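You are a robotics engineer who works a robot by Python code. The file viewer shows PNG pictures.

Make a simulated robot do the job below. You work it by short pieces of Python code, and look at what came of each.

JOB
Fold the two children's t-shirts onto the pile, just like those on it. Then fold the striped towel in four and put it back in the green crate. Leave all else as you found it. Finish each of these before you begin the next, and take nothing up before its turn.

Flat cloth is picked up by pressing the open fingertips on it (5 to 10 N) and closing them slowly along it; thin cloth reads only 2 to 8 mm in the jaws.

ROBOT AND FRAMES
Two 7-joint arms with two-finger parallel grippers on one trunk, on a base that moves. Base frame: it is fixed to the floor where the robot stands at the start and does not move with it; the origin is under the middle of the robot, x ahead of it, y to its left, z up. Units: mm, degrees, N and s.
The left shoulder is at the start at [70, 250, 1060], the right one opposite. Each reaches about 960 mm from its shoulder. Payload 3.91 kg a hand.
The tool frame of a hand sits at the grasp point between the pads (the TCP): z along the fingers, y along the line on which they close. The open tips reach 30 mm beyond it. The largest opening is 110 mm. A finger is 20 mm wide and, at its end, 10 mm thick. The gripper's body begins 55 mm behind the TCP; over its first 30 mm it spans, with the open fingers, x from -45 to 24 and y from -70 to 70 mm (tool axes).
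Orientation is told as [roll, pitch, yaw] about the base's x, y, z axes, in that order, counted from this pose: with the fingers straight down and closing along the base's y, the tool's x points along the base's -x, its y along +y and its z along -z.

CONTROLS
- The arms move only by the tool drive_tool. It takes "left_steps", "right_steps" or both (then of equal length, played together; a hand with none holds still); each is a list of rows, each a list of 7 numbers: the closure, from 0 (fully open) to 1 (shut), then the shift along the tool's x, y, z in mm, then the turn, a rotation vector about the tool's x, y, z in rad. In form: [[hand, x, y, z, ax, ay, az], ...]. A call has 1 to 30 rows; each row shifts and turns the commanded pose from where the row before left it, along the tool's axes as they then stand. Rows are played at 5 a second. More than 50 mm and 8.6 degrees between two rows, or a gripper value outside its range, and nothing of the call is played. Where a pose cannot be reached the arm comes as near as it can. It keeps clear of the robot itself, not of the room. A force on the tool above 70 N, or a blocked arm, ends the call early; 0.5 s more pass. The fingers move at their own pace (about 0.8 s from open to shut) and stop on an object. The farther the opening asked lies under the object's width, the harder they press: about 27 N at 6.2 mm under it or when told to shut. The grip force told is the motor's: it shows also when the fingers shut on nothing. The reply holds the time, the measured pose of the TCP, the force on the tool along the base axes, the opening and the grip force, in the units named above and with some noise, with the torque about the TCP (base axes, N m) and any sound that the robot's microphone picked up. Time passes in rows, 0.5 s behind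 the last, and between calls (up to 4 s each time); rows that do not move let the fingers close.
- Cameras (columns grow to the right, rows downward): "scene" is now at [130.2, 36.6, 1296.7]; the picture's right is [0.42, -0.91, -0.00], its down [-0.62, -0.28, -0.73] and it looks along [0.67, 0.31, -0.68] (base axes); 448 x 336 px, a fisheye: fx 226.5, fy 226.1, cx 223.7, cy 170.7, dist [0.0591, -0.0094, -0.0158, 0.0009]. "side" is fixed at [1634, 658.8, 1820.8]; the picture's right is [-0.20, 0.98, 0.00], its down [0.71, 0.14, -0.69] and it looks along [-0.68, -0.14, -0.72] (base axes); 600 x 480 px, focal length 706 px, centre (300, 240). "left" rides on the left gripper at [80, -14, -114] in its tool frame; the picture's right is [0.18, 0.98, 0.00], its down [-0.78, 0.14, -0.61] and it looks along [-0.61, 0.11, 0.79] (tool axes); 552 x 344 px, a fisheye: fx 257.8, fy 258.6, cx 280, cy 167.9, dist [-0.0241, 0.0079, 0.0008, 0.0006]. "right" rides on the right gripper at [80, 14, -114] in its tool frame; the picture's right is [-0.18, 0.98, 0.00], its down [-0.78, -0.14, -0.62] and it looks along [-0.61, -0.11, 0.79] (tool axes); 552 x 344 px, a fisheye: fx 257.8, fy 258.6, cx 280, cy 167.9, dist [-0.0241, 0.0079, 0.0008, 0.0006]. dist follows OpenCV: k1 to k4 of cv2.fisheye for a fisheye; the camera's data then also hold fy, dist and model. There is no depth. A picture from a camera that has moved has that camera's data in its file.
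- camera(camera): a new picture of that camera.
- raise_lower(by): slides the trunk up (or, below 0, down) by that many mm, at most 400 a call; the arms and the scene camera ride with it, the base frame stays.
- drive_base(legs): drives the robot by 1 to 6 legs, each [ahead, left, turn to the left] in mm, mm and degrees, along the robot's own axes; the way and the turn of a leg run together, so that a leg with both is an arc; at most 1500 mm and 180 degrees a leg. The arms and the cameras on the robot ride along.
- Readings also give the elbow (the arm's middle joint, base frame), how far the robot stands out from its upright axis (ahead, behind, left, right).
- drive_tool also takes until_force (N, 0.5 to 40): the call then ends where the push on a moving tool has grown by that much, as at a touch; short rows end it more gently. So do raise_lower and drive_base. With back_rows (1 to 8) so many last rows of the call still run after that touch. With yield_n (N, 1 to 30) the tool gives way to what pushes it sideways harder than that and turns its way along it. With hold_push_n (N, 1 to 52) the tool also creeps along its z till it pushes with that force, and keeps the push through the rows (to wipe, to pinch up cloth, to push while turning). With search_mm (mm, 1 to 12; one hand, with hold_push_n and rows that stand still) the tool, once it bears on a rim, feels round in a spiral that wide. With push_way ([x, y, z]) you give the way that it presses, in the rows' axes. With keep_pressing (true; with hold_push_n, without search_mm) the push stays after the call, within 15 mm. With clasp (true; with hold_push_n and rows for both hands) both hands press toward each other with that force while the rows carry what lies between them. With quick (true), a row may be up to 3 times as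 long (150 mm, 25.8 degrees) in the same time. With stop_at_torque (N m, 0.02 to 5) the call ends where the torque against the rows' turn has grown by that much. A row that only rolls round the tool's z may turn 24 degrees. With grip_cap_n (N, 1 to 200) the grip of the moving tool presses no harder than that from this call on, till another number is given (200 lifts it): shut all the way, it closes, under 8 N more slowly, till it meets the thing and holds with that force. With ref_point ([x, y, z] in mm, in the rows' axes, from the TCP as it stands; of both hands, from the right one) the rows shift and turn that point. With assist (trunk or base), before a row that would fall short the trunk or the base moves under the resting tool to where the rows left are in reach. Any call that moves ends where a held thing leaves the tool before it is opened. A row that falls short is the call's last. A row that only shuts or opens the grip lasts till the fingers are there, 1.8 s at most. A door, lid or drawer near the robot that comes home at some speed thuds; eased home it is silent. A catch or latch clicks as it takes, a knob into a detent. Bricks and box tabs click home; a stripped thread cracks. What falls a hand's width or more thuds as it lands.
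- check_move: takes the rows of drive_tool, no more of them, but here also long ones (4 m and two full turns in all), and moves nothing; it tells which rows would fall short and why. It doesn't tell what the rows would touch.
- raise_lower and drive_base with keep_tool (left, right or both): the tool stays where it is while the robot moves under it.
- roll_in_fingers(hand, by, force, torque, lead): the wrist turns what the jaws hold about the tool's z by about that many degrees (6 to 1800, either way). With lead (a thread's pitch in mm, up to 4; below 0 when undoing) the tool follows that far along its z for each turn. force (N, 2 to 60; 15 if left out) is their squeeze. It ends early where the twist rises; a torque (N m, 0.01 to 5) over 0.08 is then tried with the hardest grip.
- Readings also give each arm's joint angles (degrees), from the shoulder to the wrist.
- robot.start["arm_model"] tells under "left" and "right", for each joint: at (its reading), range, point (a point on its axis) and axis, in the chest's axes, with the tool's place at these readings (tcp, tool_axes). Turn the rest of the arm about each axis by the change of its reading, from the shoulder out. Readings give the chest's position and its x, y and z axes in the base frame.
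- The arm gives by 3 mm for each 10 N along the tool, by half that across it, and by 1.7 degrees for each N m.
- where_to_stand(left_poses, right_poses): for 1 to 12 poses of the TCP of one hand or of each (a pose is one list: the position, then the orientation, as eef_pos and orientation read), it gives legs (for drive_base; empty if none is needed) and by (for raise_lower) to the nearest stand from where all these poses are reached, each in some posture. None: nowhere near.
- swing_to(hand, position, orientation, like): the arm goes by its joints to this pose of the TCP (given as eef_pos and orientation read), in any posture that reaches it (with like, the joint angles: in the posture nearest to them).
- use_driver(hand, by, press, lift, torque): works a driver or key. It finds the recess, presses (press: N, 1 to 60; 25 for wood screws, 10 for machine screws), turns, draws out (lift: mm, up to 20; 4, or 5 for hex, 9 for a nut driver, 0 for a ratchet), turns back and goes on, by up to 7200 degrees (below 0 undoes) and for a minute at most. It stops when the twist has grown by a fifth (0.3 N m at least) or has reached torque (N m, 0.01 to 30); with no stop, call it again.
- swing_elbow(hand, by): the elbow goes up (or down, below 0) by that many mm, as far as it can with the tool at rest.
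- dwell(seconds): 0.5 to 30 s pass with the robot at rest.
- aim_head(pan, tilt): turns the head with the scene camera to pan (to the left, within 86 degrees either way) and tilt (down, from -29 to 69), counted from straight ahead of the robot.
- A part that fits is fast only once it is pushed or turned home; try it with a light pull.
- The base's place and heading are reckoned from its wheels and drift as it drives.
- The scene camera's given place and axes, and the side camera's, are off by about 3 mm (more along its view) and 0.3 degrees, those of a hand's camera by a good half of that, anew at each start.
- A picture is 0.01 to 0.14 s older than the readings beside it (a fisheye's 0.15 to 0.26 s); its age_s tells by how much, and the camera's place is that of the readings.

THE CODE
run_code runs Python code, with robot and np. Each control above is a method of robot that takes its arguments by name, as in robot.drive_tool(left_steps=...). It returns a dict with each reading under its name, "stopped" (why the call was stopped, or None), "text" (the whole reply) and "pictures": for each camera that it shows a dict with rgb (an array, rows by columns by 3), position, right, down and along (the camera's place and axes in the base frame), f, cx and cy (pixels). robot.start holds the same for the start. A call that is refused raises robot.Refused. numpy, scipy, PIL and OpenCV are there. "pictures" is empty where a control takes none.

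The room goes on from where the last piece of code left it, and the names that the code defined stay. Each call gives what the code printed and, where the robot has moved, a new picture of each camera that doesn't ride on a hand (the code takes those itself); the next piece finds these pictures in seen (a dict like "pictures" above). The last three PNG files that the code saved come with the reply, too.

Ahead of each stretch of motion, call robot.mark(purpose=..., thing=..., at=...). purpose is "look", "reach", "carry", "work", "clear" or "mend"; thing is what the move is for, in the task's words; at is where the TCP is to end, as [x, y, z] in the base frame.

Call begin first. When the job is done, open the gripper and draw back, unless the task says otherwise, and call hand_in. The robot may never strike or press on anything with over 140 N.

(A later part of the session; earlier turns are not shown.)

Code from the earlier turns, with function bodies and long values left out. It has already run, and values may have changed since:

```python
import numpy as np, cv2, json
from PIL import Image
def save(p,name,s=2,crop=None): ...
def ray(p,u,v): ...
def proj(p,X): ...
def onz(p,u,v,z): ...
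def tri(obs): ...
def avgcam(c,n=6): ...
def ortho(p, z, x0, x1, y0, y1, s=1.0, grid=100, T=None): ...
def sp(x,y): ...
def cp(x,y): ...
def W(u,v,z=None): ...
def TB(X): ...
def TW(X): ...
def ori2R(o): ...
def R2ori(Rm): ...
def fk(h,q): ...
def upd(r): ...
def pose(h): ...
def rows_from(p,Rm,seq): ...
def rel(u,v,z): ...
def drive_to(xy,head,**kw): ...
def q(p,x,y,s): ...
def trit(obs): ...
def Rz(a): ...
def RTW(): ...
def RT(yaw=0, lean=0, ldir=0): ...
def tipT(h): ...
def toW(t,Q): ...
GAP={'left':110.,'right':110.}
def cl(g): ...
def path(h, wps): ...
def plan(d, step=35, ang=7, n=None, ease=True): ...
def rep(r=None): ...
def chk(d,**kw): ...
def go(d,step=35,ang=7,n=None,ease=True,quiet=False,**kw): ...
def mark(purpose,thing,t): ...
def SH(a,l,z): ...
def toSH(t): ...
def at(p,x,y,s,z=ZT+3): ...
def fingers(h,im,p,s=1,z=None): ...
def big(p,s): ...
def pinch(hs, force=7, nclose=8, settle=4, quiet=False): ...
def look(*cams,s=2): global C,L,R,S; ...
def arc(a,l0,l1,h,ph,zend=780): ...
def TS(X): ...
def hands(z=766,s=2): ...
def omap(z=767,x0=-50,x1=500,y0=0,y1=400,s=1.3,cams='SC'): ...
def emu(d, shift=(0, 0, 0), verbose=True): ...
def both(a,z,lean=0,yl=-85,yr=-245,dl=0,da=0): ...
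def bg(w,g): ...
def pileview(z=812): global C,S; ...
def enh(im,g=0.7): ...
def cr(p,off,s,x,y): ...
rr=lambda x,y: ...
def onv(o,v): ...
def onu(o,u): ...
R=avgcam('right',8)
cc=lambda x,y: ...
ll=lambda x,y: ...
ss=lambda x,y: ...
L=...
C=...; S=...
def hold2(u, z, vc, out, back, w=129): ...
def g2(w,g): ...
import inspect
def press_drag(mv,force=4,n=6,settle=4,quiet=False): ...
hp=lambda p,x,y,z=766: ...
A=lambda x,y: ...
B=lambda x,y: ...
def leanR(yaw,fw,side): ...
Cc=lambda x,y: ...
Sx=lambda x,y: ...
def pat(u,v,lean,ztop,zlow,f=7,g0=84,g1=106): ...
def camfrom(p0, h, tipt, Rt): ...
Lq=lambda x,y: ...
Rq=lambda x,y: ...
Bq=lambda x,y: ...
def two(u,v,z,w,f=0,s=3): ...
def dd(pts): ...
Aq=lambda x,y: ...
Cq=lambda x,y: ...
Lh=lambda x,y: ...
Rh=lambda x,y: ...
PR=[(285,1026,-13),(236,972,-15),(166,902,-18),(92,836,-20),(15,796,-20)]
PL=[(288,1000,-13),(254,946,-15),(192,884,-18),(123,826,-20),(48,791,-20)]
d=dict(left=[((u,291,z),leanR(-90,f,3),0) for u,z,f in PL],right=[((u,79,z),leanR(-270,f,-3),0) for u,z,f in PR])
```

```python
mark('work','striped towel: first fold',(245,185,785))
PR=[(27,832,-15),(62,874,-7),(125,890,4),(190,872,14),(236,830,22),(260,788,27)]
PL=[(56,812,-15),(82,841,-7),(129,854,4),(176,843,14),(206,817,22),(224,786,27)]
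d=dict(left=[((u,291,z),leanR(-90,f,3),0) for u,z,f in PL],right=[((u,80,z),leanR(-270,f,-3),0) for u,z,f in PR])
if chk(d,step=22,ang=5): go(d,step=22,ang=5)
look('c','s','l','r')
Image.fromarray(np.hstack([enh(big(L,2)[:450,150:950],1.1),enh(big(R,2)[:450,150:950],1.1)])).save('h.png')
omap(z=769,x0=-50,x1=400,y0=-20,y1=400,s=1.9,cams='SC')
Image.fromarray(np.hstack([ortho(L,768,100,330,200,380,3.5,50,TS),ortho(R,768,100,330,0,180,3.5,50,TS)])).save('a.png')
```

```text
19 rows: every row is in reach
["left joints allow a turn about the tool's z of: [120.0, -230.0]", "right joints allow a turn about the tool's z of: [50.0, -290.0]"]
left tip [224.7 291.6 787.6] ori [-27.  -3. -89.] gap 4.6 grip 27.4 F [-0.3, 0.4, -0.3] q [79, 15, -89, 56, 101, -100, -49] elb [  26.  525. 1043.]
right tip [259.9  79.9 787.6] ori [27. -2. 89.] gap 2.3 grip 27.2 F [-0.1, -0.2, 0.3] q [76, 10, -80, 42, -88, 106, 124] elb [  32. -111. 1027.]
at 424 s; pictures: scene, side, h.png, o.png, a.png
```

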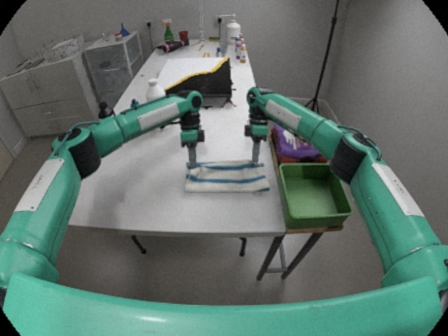

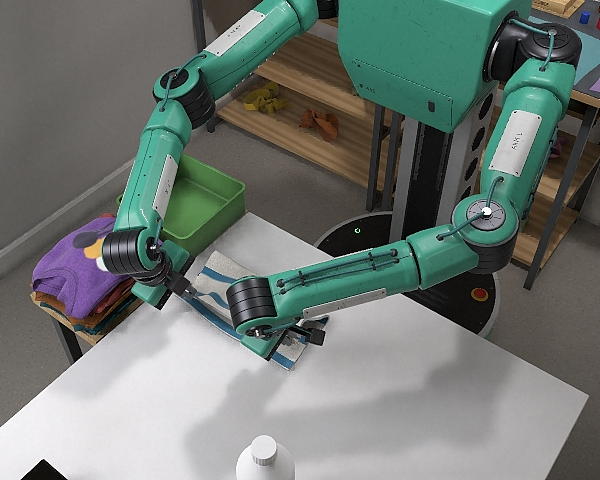

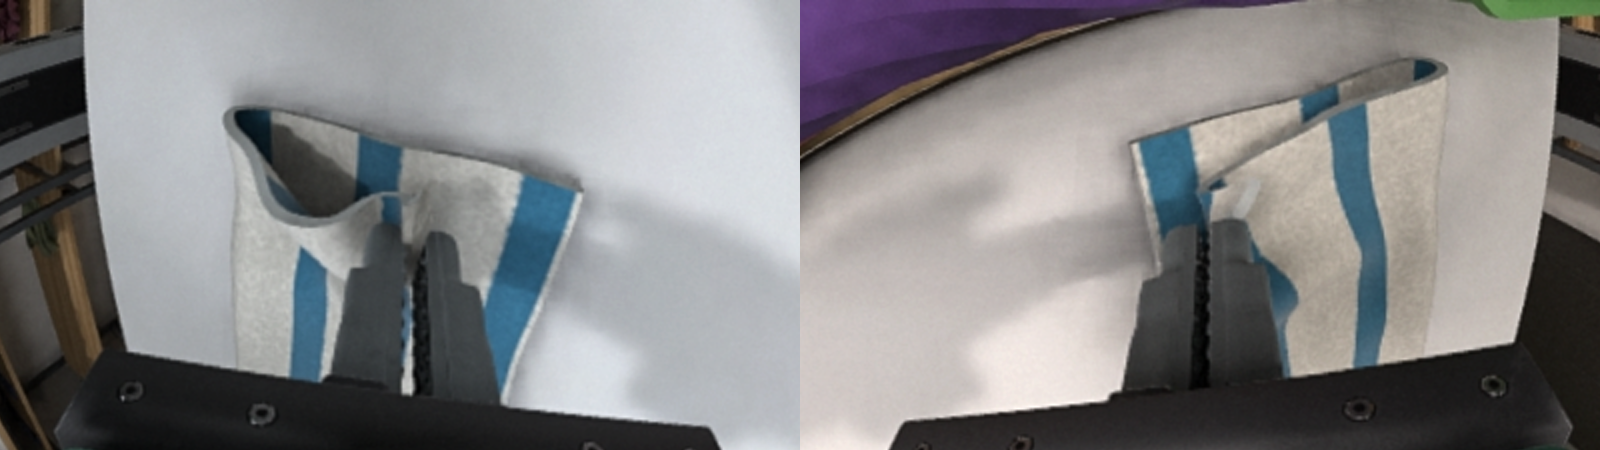

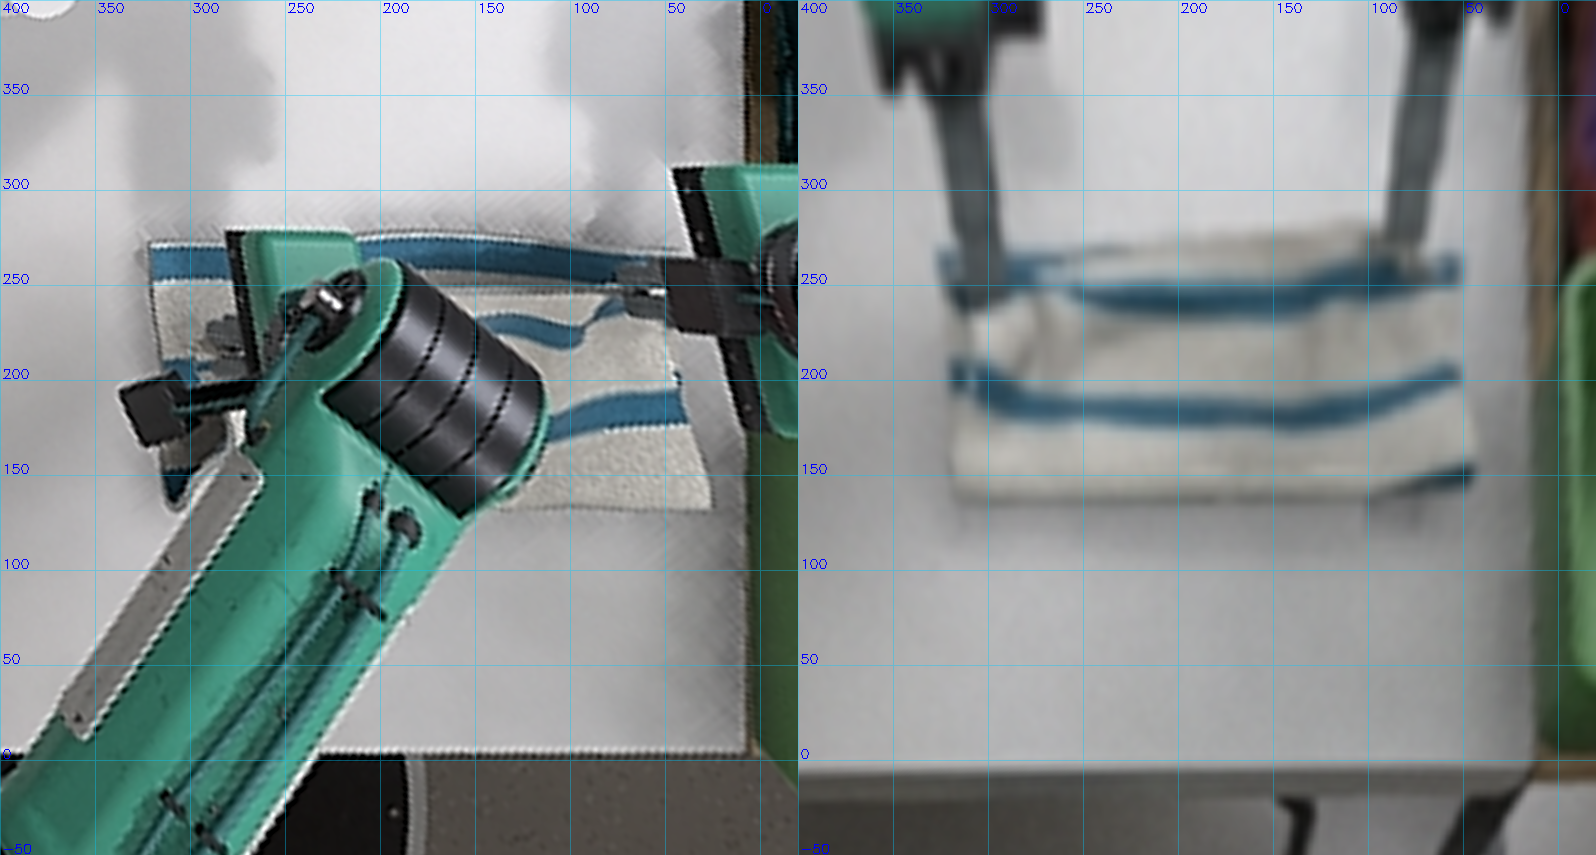

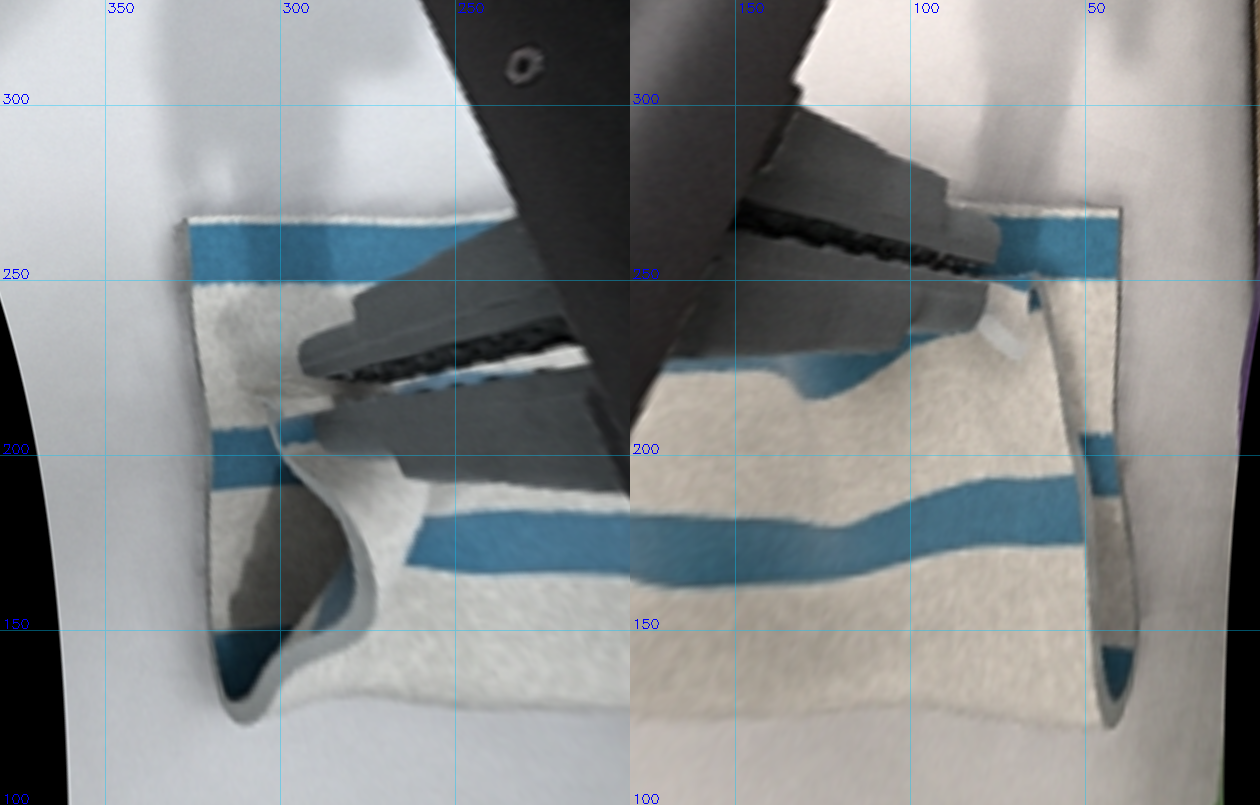

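```python
mark('clear','striped towel: first fold',(285,185,830))
PL=[(233,292,784,28,0),(238,293,786,26,20),(256,296,780,16,26),(284,299,776,7,26),(298,300,781,2,26),(282,300,830,-4,36)]
PR=[(263,79,783,28,0),(266,77,785,26,18),(274,72,781,16,22),(288,66,778,7,22),(300,64,782,2,24),(284,70,832,-4,36)]
d=dict(left=[((u,v,z),leanR(-90,f,3),g) for u,v,z,f,g in PL],right=[((u,v,z),leanR(-270,f,-1),g) for u,v,z,f,g in PR])
if chk(d,step=18,ang=5): go(d,step=18,ang=5)
look('c','s','l','r')
Image.fromarray(np.hstack([enh(big(L,2)[:450,150:950],1.1),enh(big(R,2)[:450,150:950],1.1)])).save('h.png')
omap(z=769,x0=-50,x1=400,y0=-20,y1=400,s=1.9,cams='SC')
Image.fromarray(np.hstack([ortho(L,769,100,330,180,380,3.5,50,TS),ortho(R,769,100,330,0,200,3.5,50,TS)])).save('a.png')
```

```text
11 rows: every row is in reach
["left joints allow a turn about the tool's z of: [130.0, -210.0]", "right joints allow a turn about the tool's z of: [30.0, -310.0]"]
left tip [282.1 299.7 829.4] ori [  4.  -3. -90.] gap 34.6 grip 0.1 F [0.0, 0.3, 0.1] q [85, 24, -92, 75, 85, -80, -39] elb [  14.  583. 1086.]
right tip [283.8  69.3 832.9] ori [-4. -1. 90.] gap 36.1 grip 0.0 F [-0.2, -0.5, 0.2] q [79, 24, -82, 75, -103, 87, 140] elb [  13. -209. 1052.]
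at 427 s; pictures: scene, side, h.png, o.png, a.png
```

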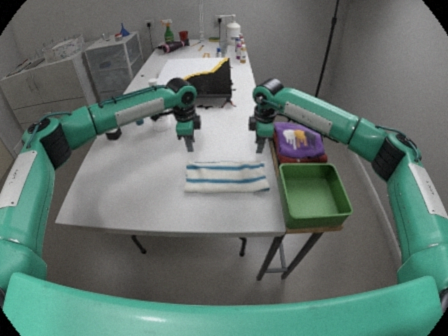

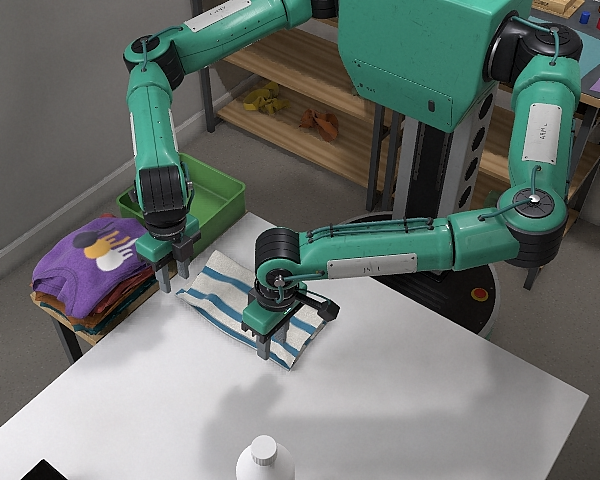

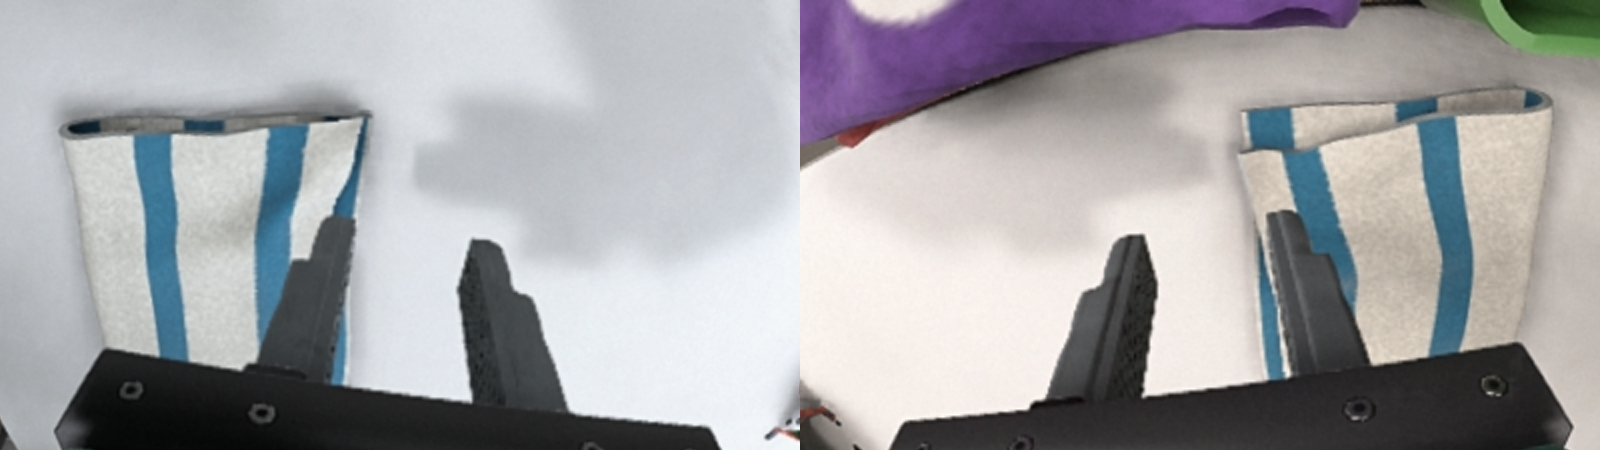

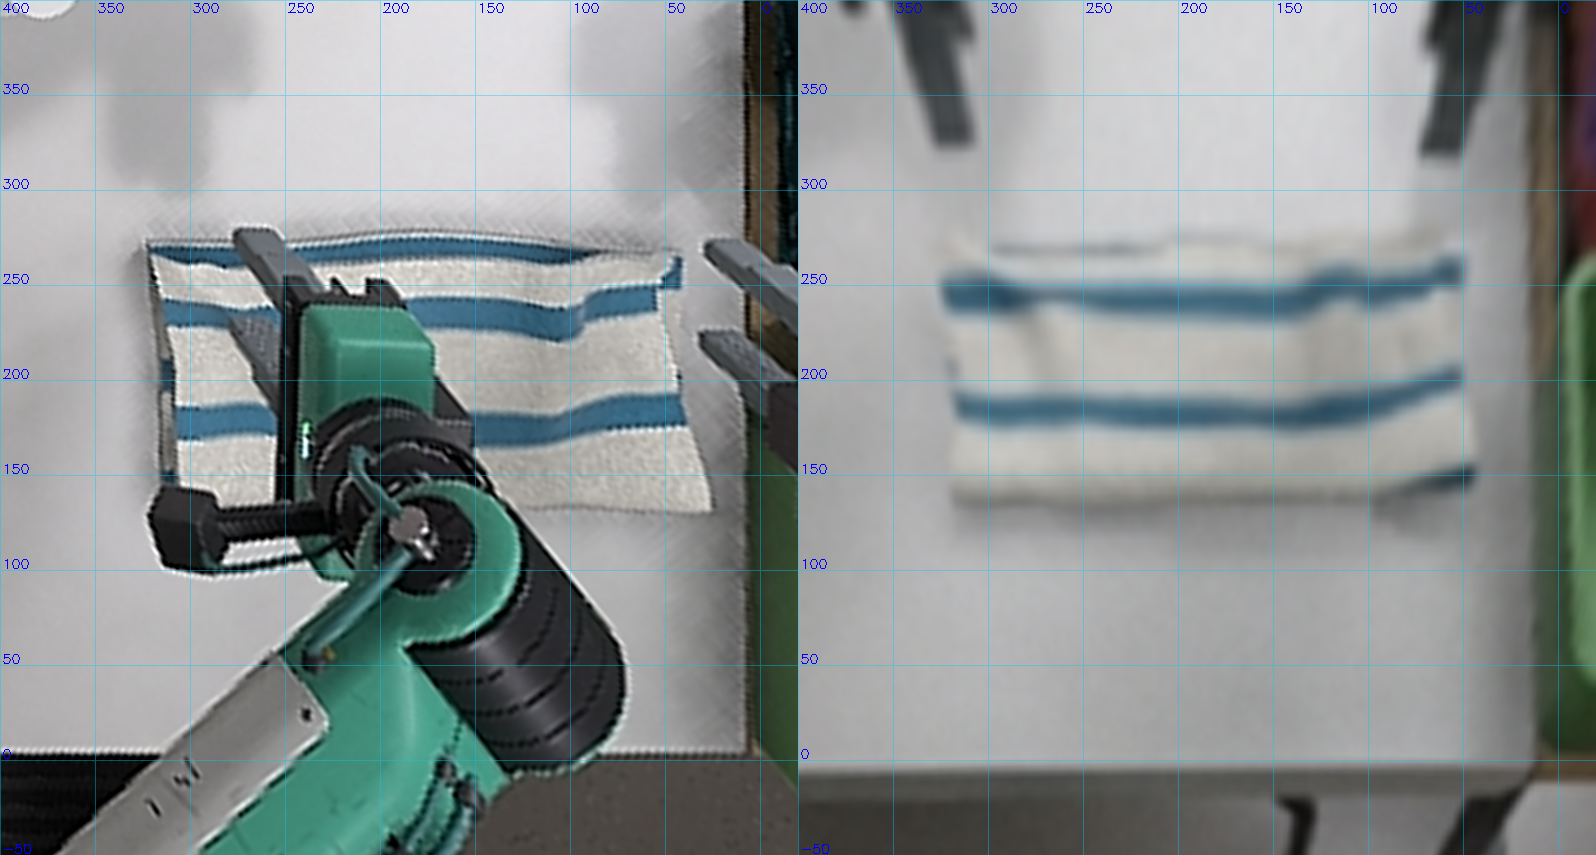

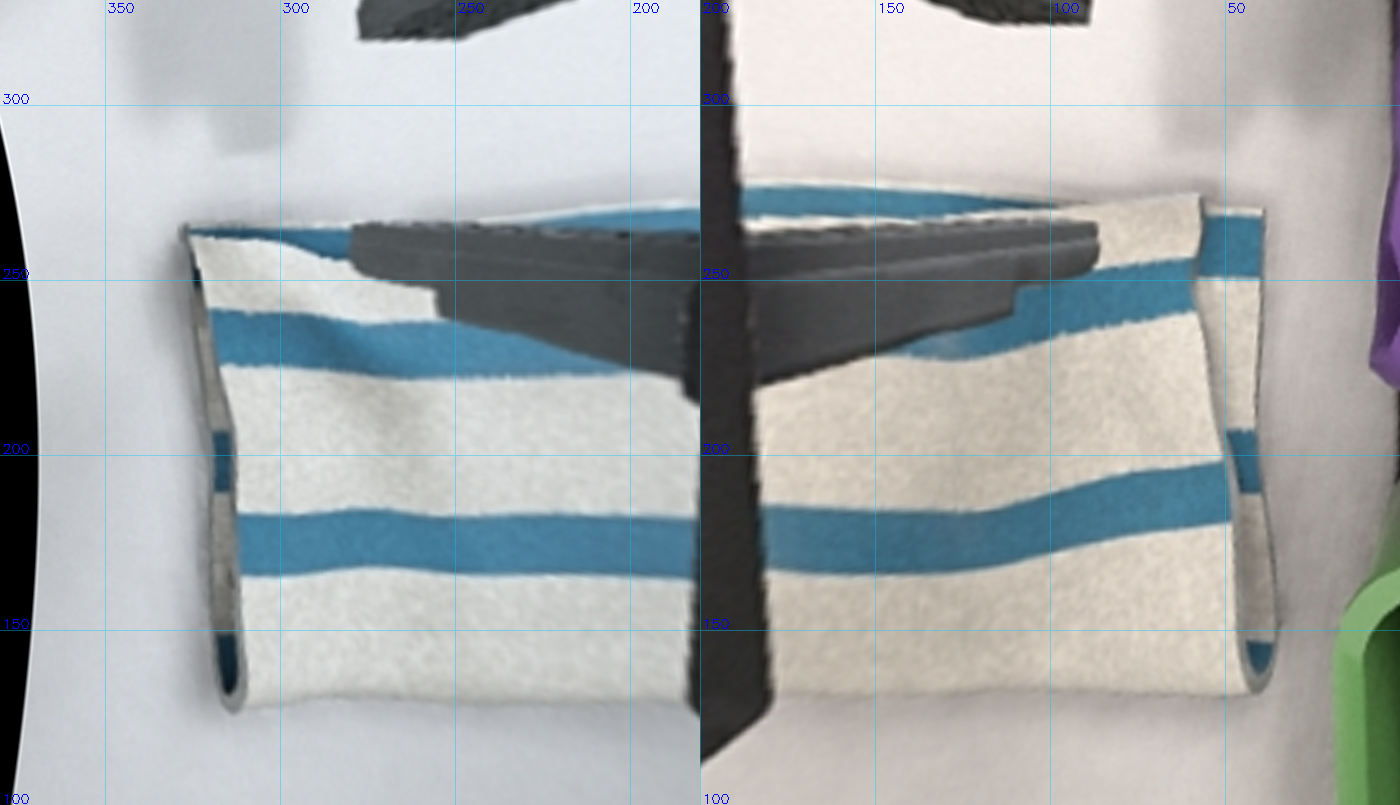

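```python
mark('work','striped towel: turn it and slide its end to the table edge',(106,152,770))
d=dict(right=[((235,140,825),RT(-270,2,180),65),((203,184,800),RT(-270,0,180),80),((203,184,775),RT(-270,0,180),80)],
       left=[((235,380,850),RT(-90,10,150),45),((170,440,865),RT(-90,16,165),55),((140,450,868),RT(-90,20,170),60)])
if chk(d): go(d,quiet=True)
def press_path(h,pts,force=4,settle=3):
    # pts: (u,v,yaw) in the table frame, at the present height, tool upright
    z=tipT(h)[0][2]; c=cl(GAP[h])
    rows=rows_from(*pose(h),[toW(np.array([u,v,z]),RT(y,0,0))+(c,) for u,v,y in pts])
    r=upd(robot.drive_tool(hold_push_n=force,**{h+'_steps':[[c,0,0,0,0,0,0]]*settle+rows}));rep(r);return r
N=16;s=np.arange(1,N+1)/N;s=s-0.5*np.sin(2*np.pi*s)/(2*np.pi)
pts=[(203-92*x**1.5,184-30*x**2.5,-270+90*x) for x in s]
print(np.diff([p[2] for p in pts]).max())
press_path('right',pts,4)
look('c','s','l','r')
omap(z=769,x0=-80,x1=350,y0=-20,y1=380,s=1.9,cams='SC')
save(R,'r.png',2);save(L,'l.png',2)
```

```text
8 rows: every row is in reach
8.365768195512459
["right joints allow a turn about the tool's z of: [110.0, -250.0]"]
left tip [139.2 450.2 867.2] ori [ 20.  -4. -91.] gap 60.4 grip 0.1 F [0.0, 0.0, 0.5] q [87, 60, -93, 120, 70, -73, -27] elb [-140.  774. 1104.]
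right tip [111.2 154.2 770.6] ori [ -0.  -0. 180.] gap 79.0 grip 0.1 F [1.3, -0.4, 3.9] q [76, 24, -92, 100, -103, 85, 78] elb [  10. -203. 1028.]
at 434 s; pictures: scene, side, o.png, r.png, l.png
```

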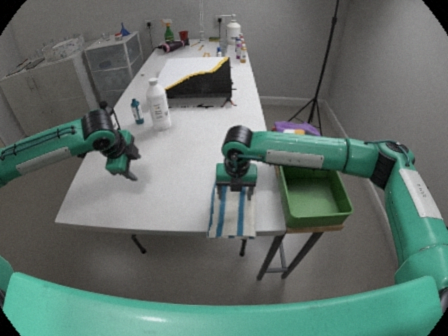

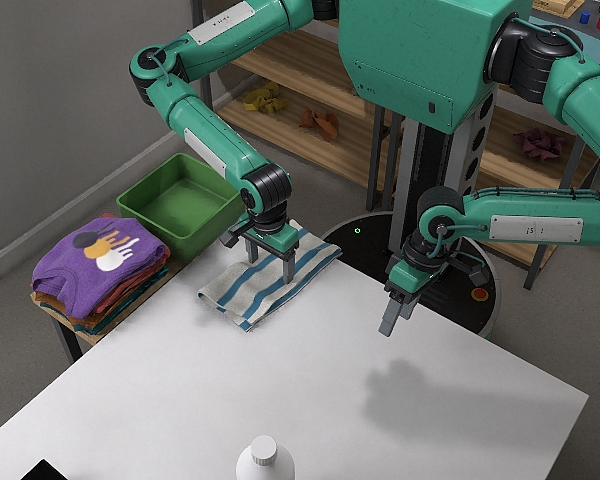

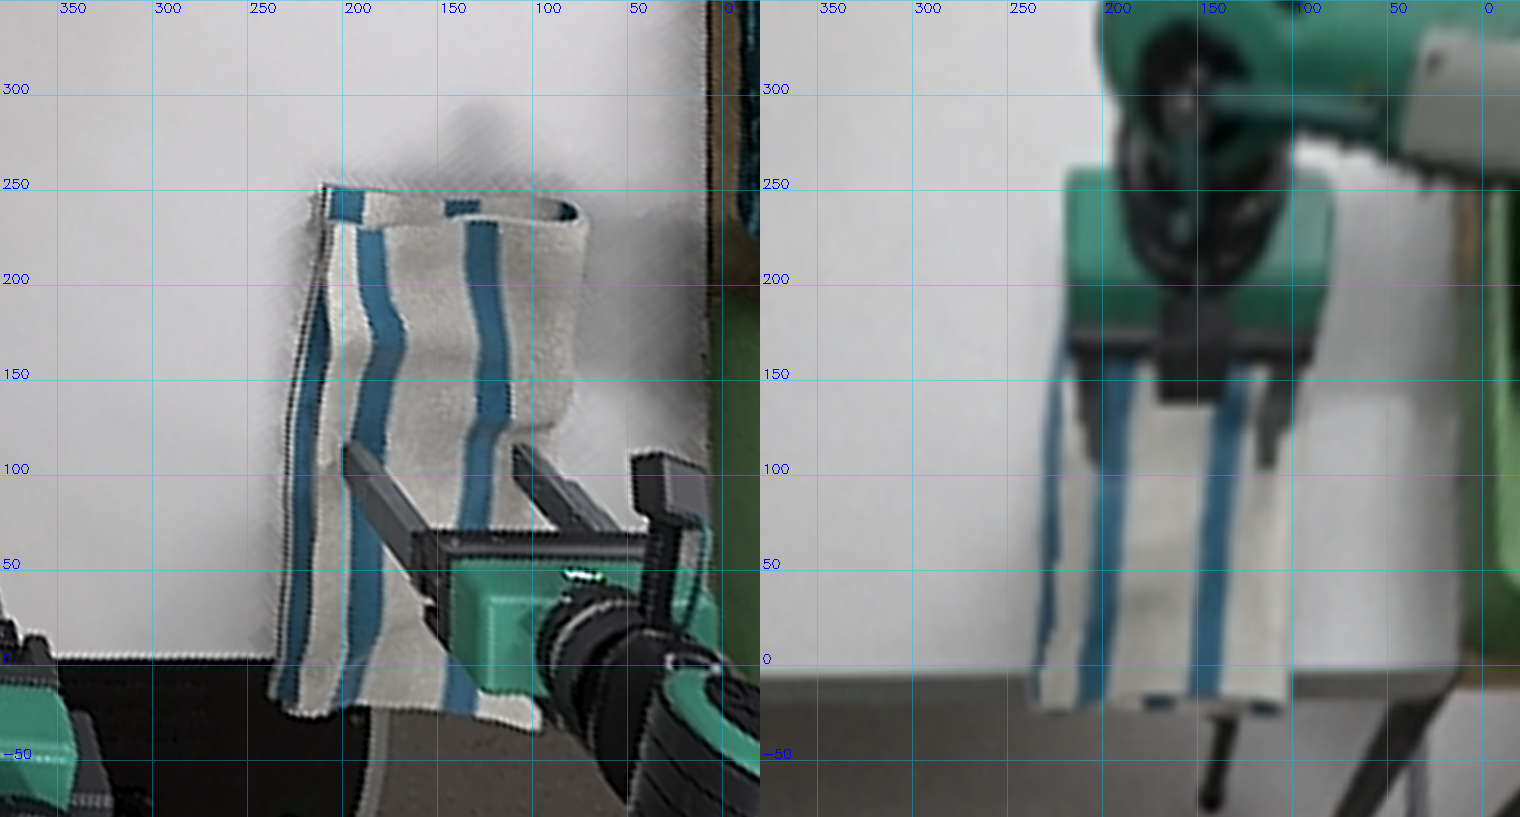

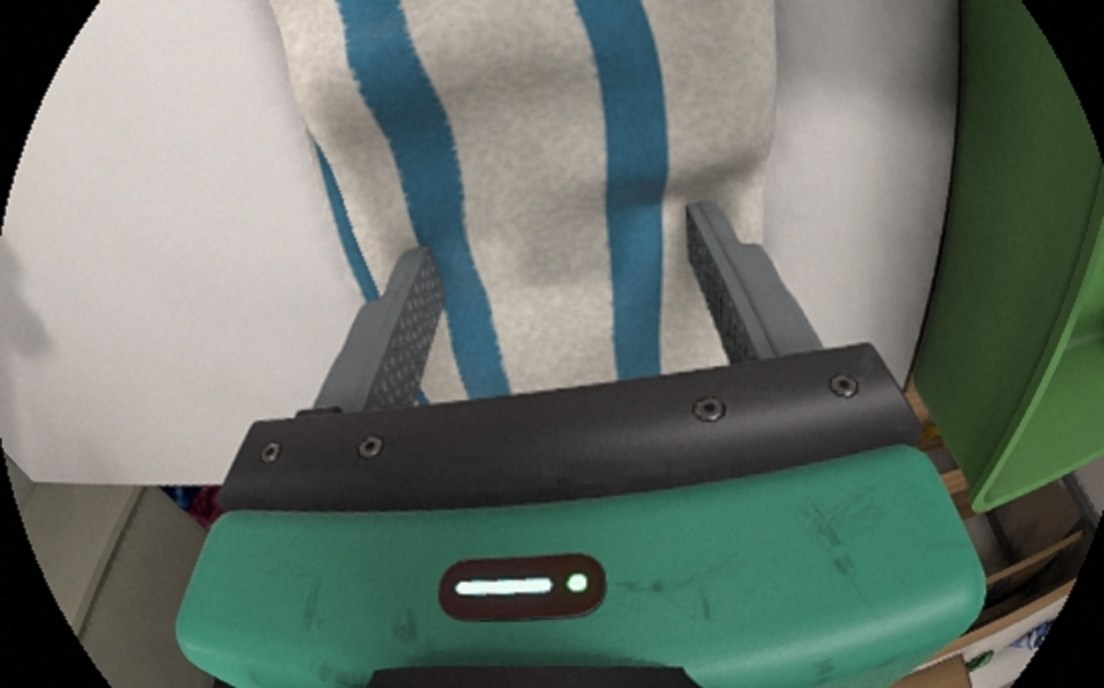

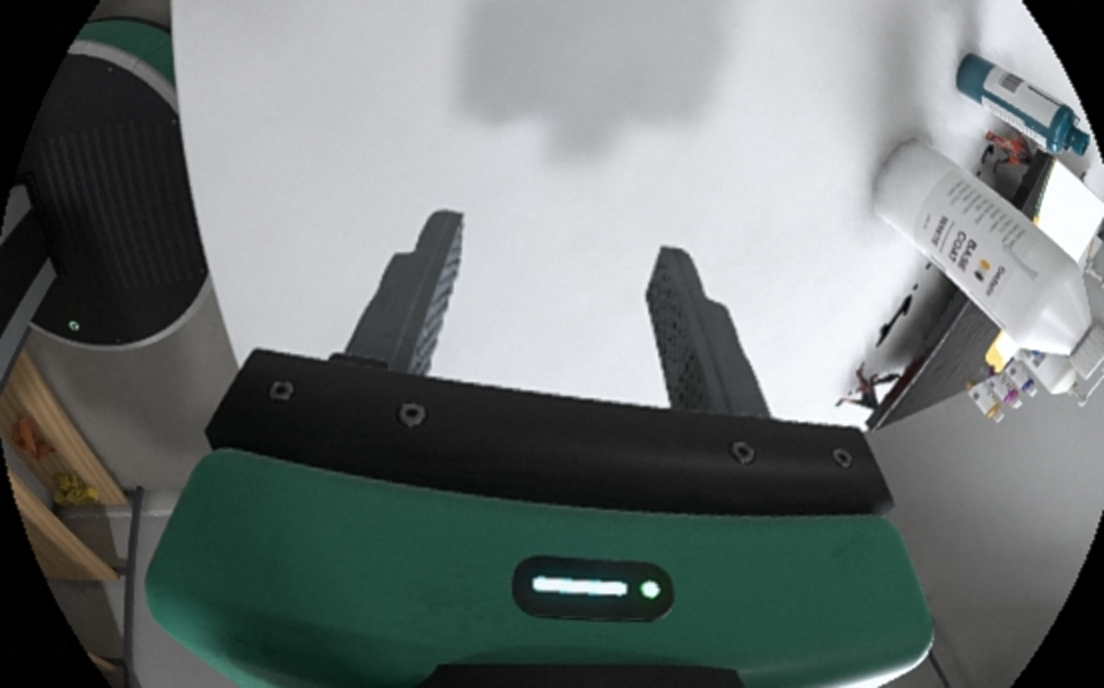

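```python
press_path('right',[(108,154,-179),(104,153,-177.5),(101,153,-176)],4,settle=0)
mark('reach','striped towel: near end',(-48,158,788))
d=dict(left=[((60,330,860),RT(-90,30,175),64),((-25,215,825),RT(-90,46,180),66),((-48,159,788),RT(-90,54,180),66)])
if chk(d): go(d)
look('c','s','l','r')
omap(z=769,x0=-80,x1=350,y0=-20,y1=380,s=1.9,cams='SC')
save(R,'r.png',2);save(L,'l.png',2)
```

```text
["right joints allow a turn about the tool's z of: [100.0, -240.0]"]
left tip [139.3 450.2 867.1] ori [ 20.  -4. -91.] gap 60.4 grip 0.1 F [0.1, 0.0, 0.5] q [87, 60, -93, 120, 70, -73, -27] elb [-140.  774. 1104.]
right tip [100.9 152.7 770.7] ori [   0.    0. -176.] gap 79.0 grip 0.2 F [1.5, -0.9, 4.3] q [77, 24, -92, 102, -104, 85, 76] elb [  10. -205. 1029.]
13 rows: every row is in reach
["left joints allow a turn about the tool's z of: [90.0, -120.0]"]
left tip [-46.  157.7 787.9] ori [ 54.   0. -90.] gap 66.5 grip 0.0 F [-0.3, -0.2, 1.0] q [79, -4, -123, 129, 26, -116, 48] elb [  33.  395. 1035.]
right tip [100.7 151.5 770.7] ori [   0.    0. -176.] gap 79.0 grip 0.0 F [0.0, -0.5, 3.6] q [76, 24, -92, 102, -104, 85, 76] elb [  10. -206. 1031.]
at 438 s; pictures: scene, side, o.png, r.png, l.png
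```

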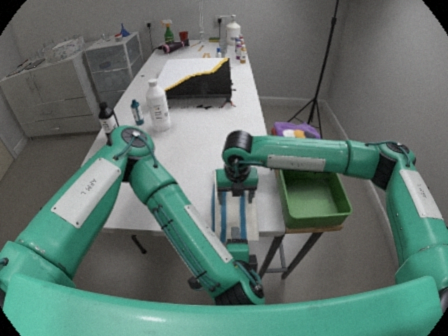

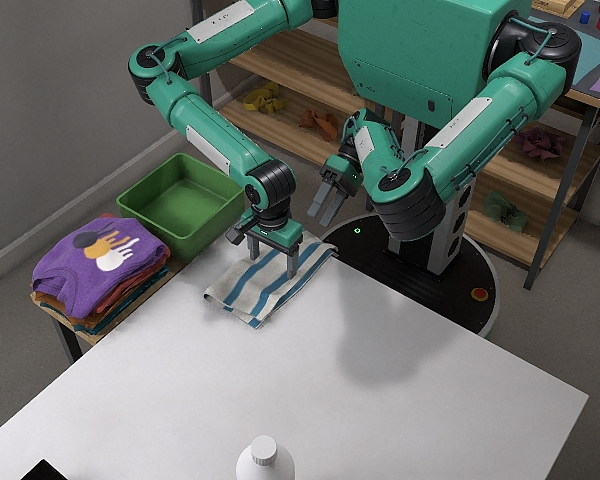

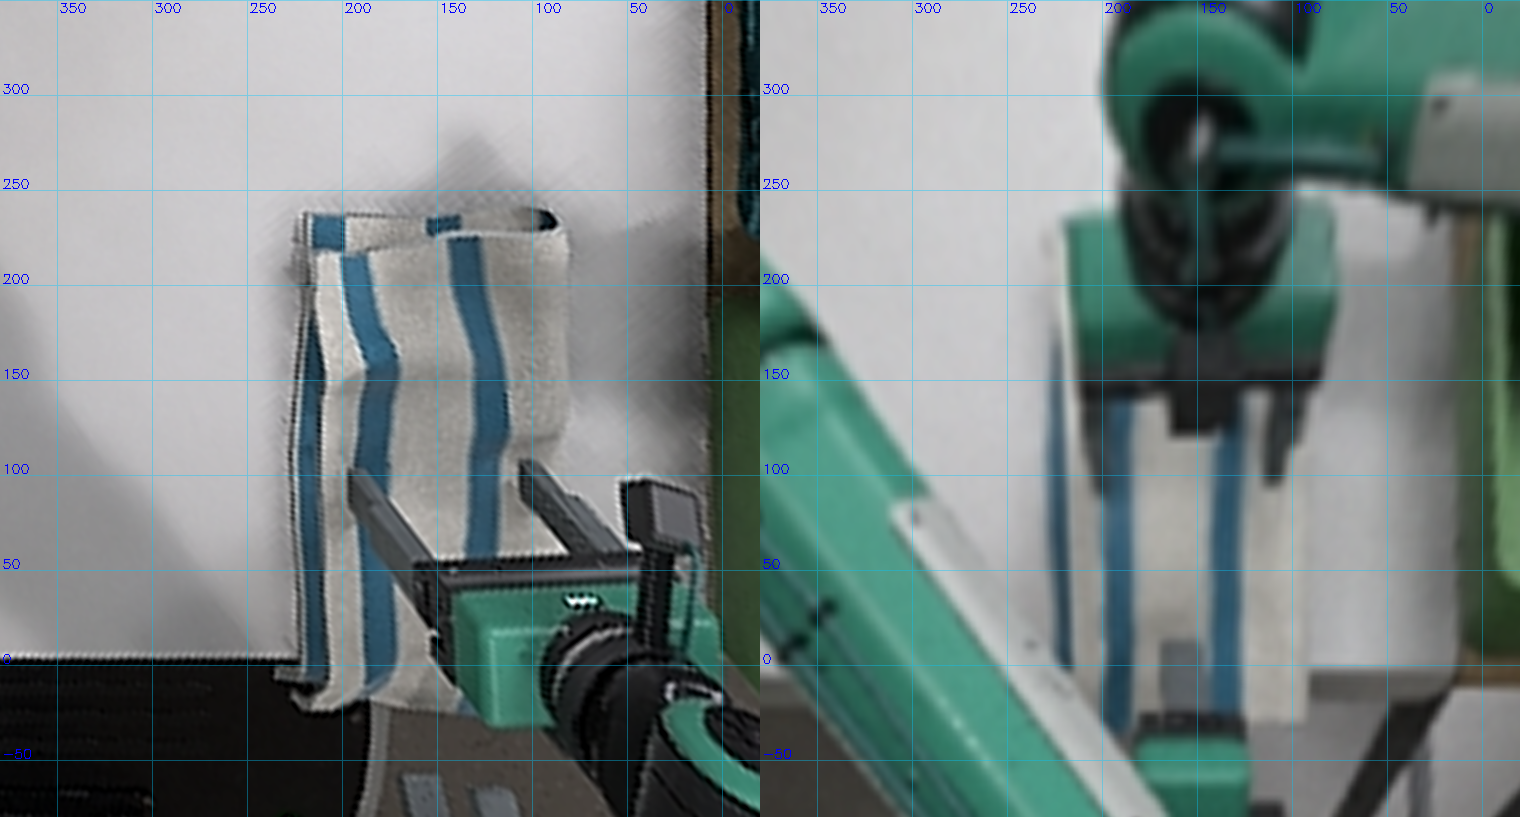

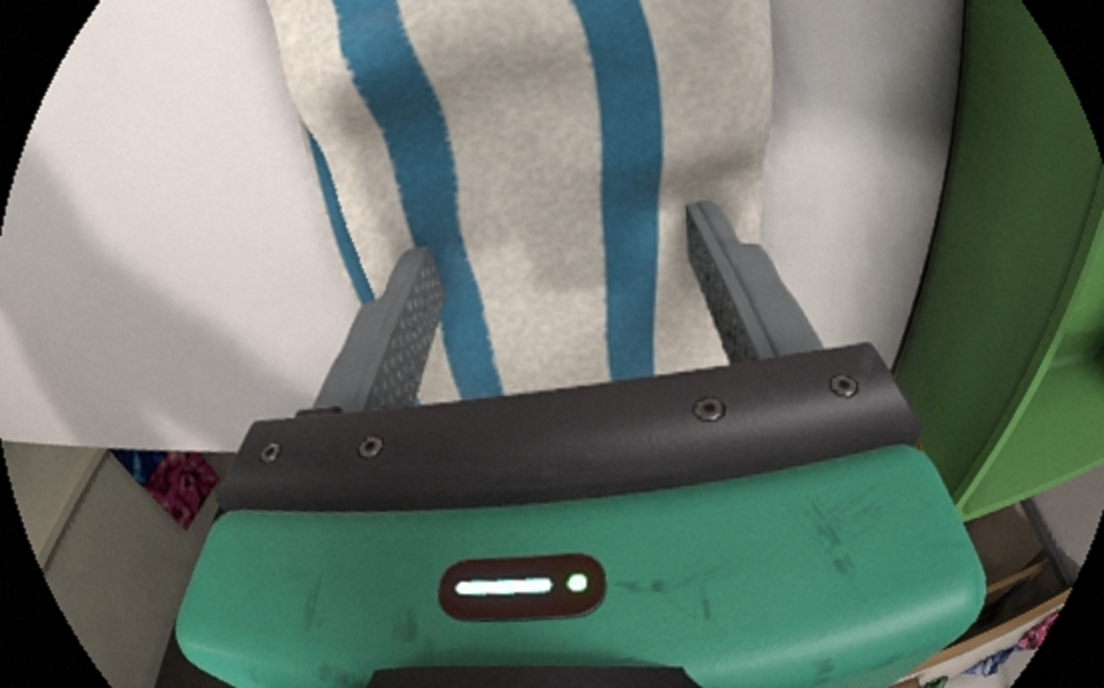

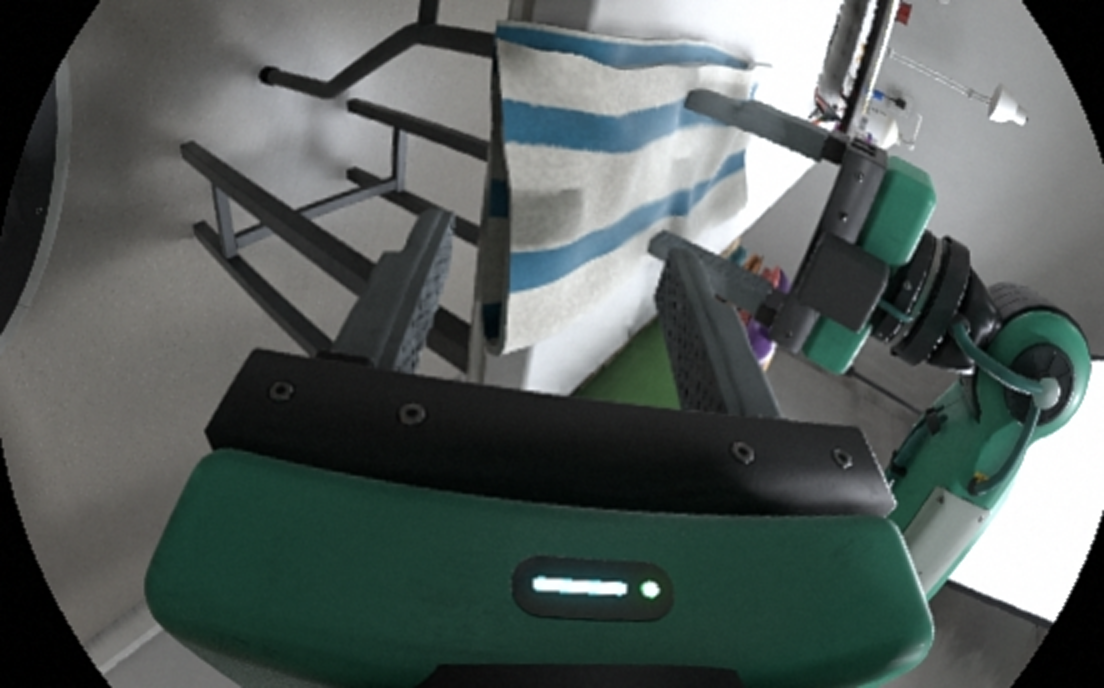

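```python
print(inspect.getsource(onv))
for y in (180,200,220,240):
    print(y,[ (onv(*q(L,x,y,2),158) if True else 0) for x in (486,510)])
save(enh(L['rgb'],.8),'a.png',6,crop=(190,0,350,200))
```

```text
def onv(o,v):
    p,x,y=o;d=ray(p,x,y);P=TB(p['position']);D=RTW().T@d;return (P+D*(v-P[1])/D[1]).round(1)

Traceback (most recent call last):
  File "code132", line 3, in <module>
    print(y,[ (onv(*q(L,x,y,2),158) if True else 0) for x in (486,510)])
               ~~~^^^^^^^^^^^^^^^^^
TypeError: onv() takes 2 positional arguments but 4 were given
at 438 s; pictures: none, as the robot has not moved
```

```python
for y in (180,200,220,240):
    print(y,[onv(q(L,x,y,2),158) for x in (486,510)])
print('table edge',onv(q(L,545,15,2),240),TB(onz(*q(L,545,15,2),761)),TB(onz(*q(L,528,385,2),761)))
print('corner',trit([q(L,497,24,2),(S,341.5,252.5)]))
save(enh(L['rgb'],.8),'a.png',6,crop=(190,0,350,200))
save(enh(S['rgb'],.8),'b.png',10,crop=(285,215,365,285))
```

```text
180 [array([-15. , 158. , 726.7]), array([ -6. , 158. , 732.3])]
200 [array([-30.4, 158. , 741.3]), array([-22.4, 158. , 746.7])]
220 [array([-43.3, 158. , 753.5]), array([-36.1, 158. , 758.6])]
240 [array([-54.3, 158. , 763.9]), array([-47.8, 158. , 768.7])]
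table edge [-221.3  240.   900.3] [-38.7621754  231.57882861 761.        ] [ -6.44277856  58.83217473 761.        ]
corner (array([-37.7, 224.5, 742. ]), [[0.5, 1.8], [0.5, 0.3]])
at 438 s; pictures: a.png, b.png
```

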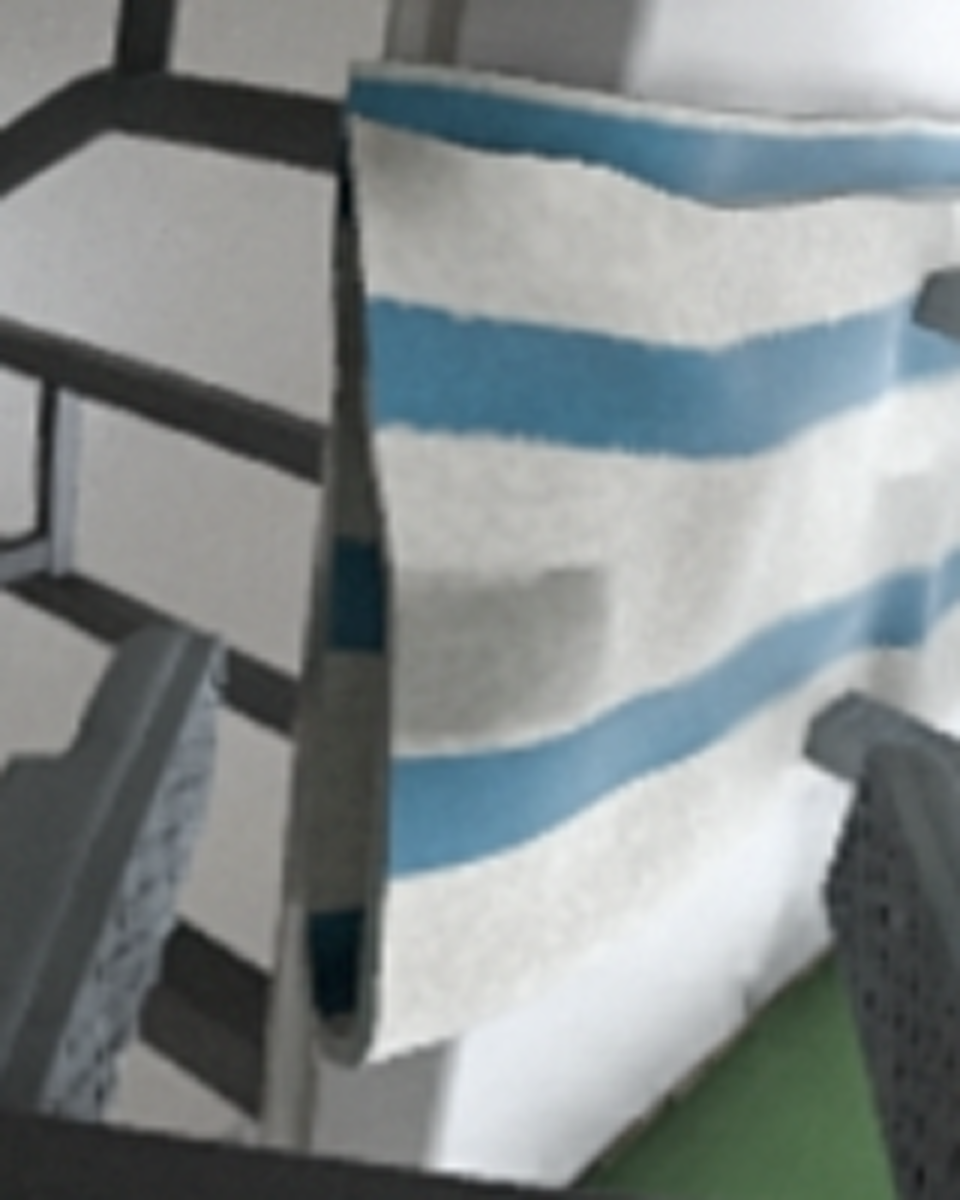

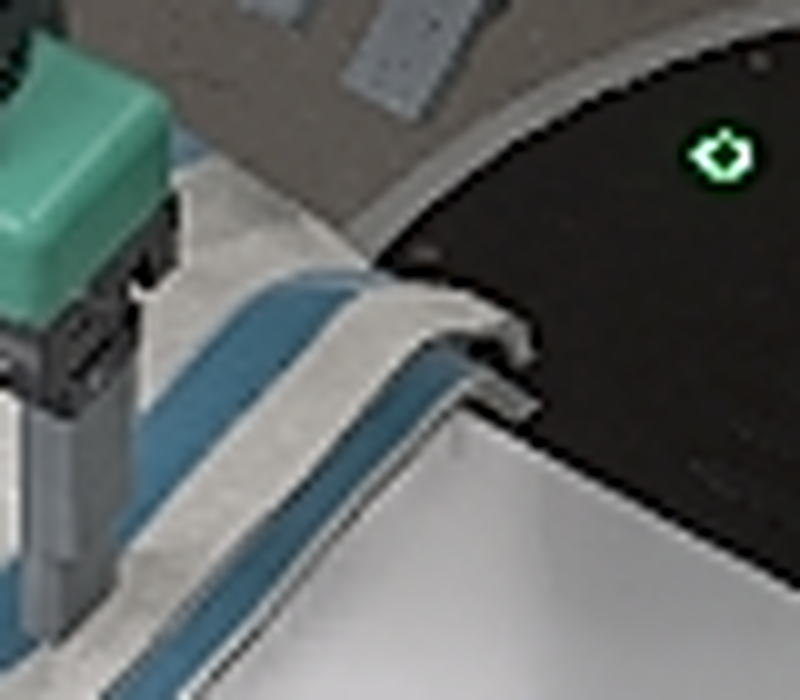

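```python
print('table top edge',TB(onz(L,294,8,761)).round(1),TB(onz(L,265,190,761)).round(1))
Re=RT(-90,54,180);nn=np.array([np.cos(np.radians(54)),0,np.sin(np.radians(54))])
low=lambda u,z,g:(np.array([u,157.,z])+nn*g/2,Re,g)
d=dict(left=[low(-58,730,80),low(-42,720,80),low(-16,720,80),low(-14,740,80),low(-14,760,80)])
if chk(d,step=14):
    r=go(d,step=14,until_force=6)
    look('l');save(enh(L['rgb'],.8),'a.png',4,crop=(190,0,420,200))
```

```text
table top edge [-14.8 233.  761. ] [ -4.9  61.  761. ]
10 rows: every row is in reach
["left joints allow a turn about the tool's z of: [100.0, -230.0]"]
left tip [  8.4 158.6 792. ] ori [ 54.   0. -90.] gap 78.7 grip 0.0 F [-0.5, -0.2, 1.2] q [84, 0, -122, 126, 26, -107, 44] elb [  40.  425. 1067.]
right tip [100.7 151.5 770.7] ori [   0.    0. -176.] gap 79.0 grip 0.0 F [0.2, -0.2, 3.6] q [76, 24, -92, 102, -104, 85, 76] elb [   9. -206. 1031.]
at 444 s; pictures: scene, side, l.png, a.png
```

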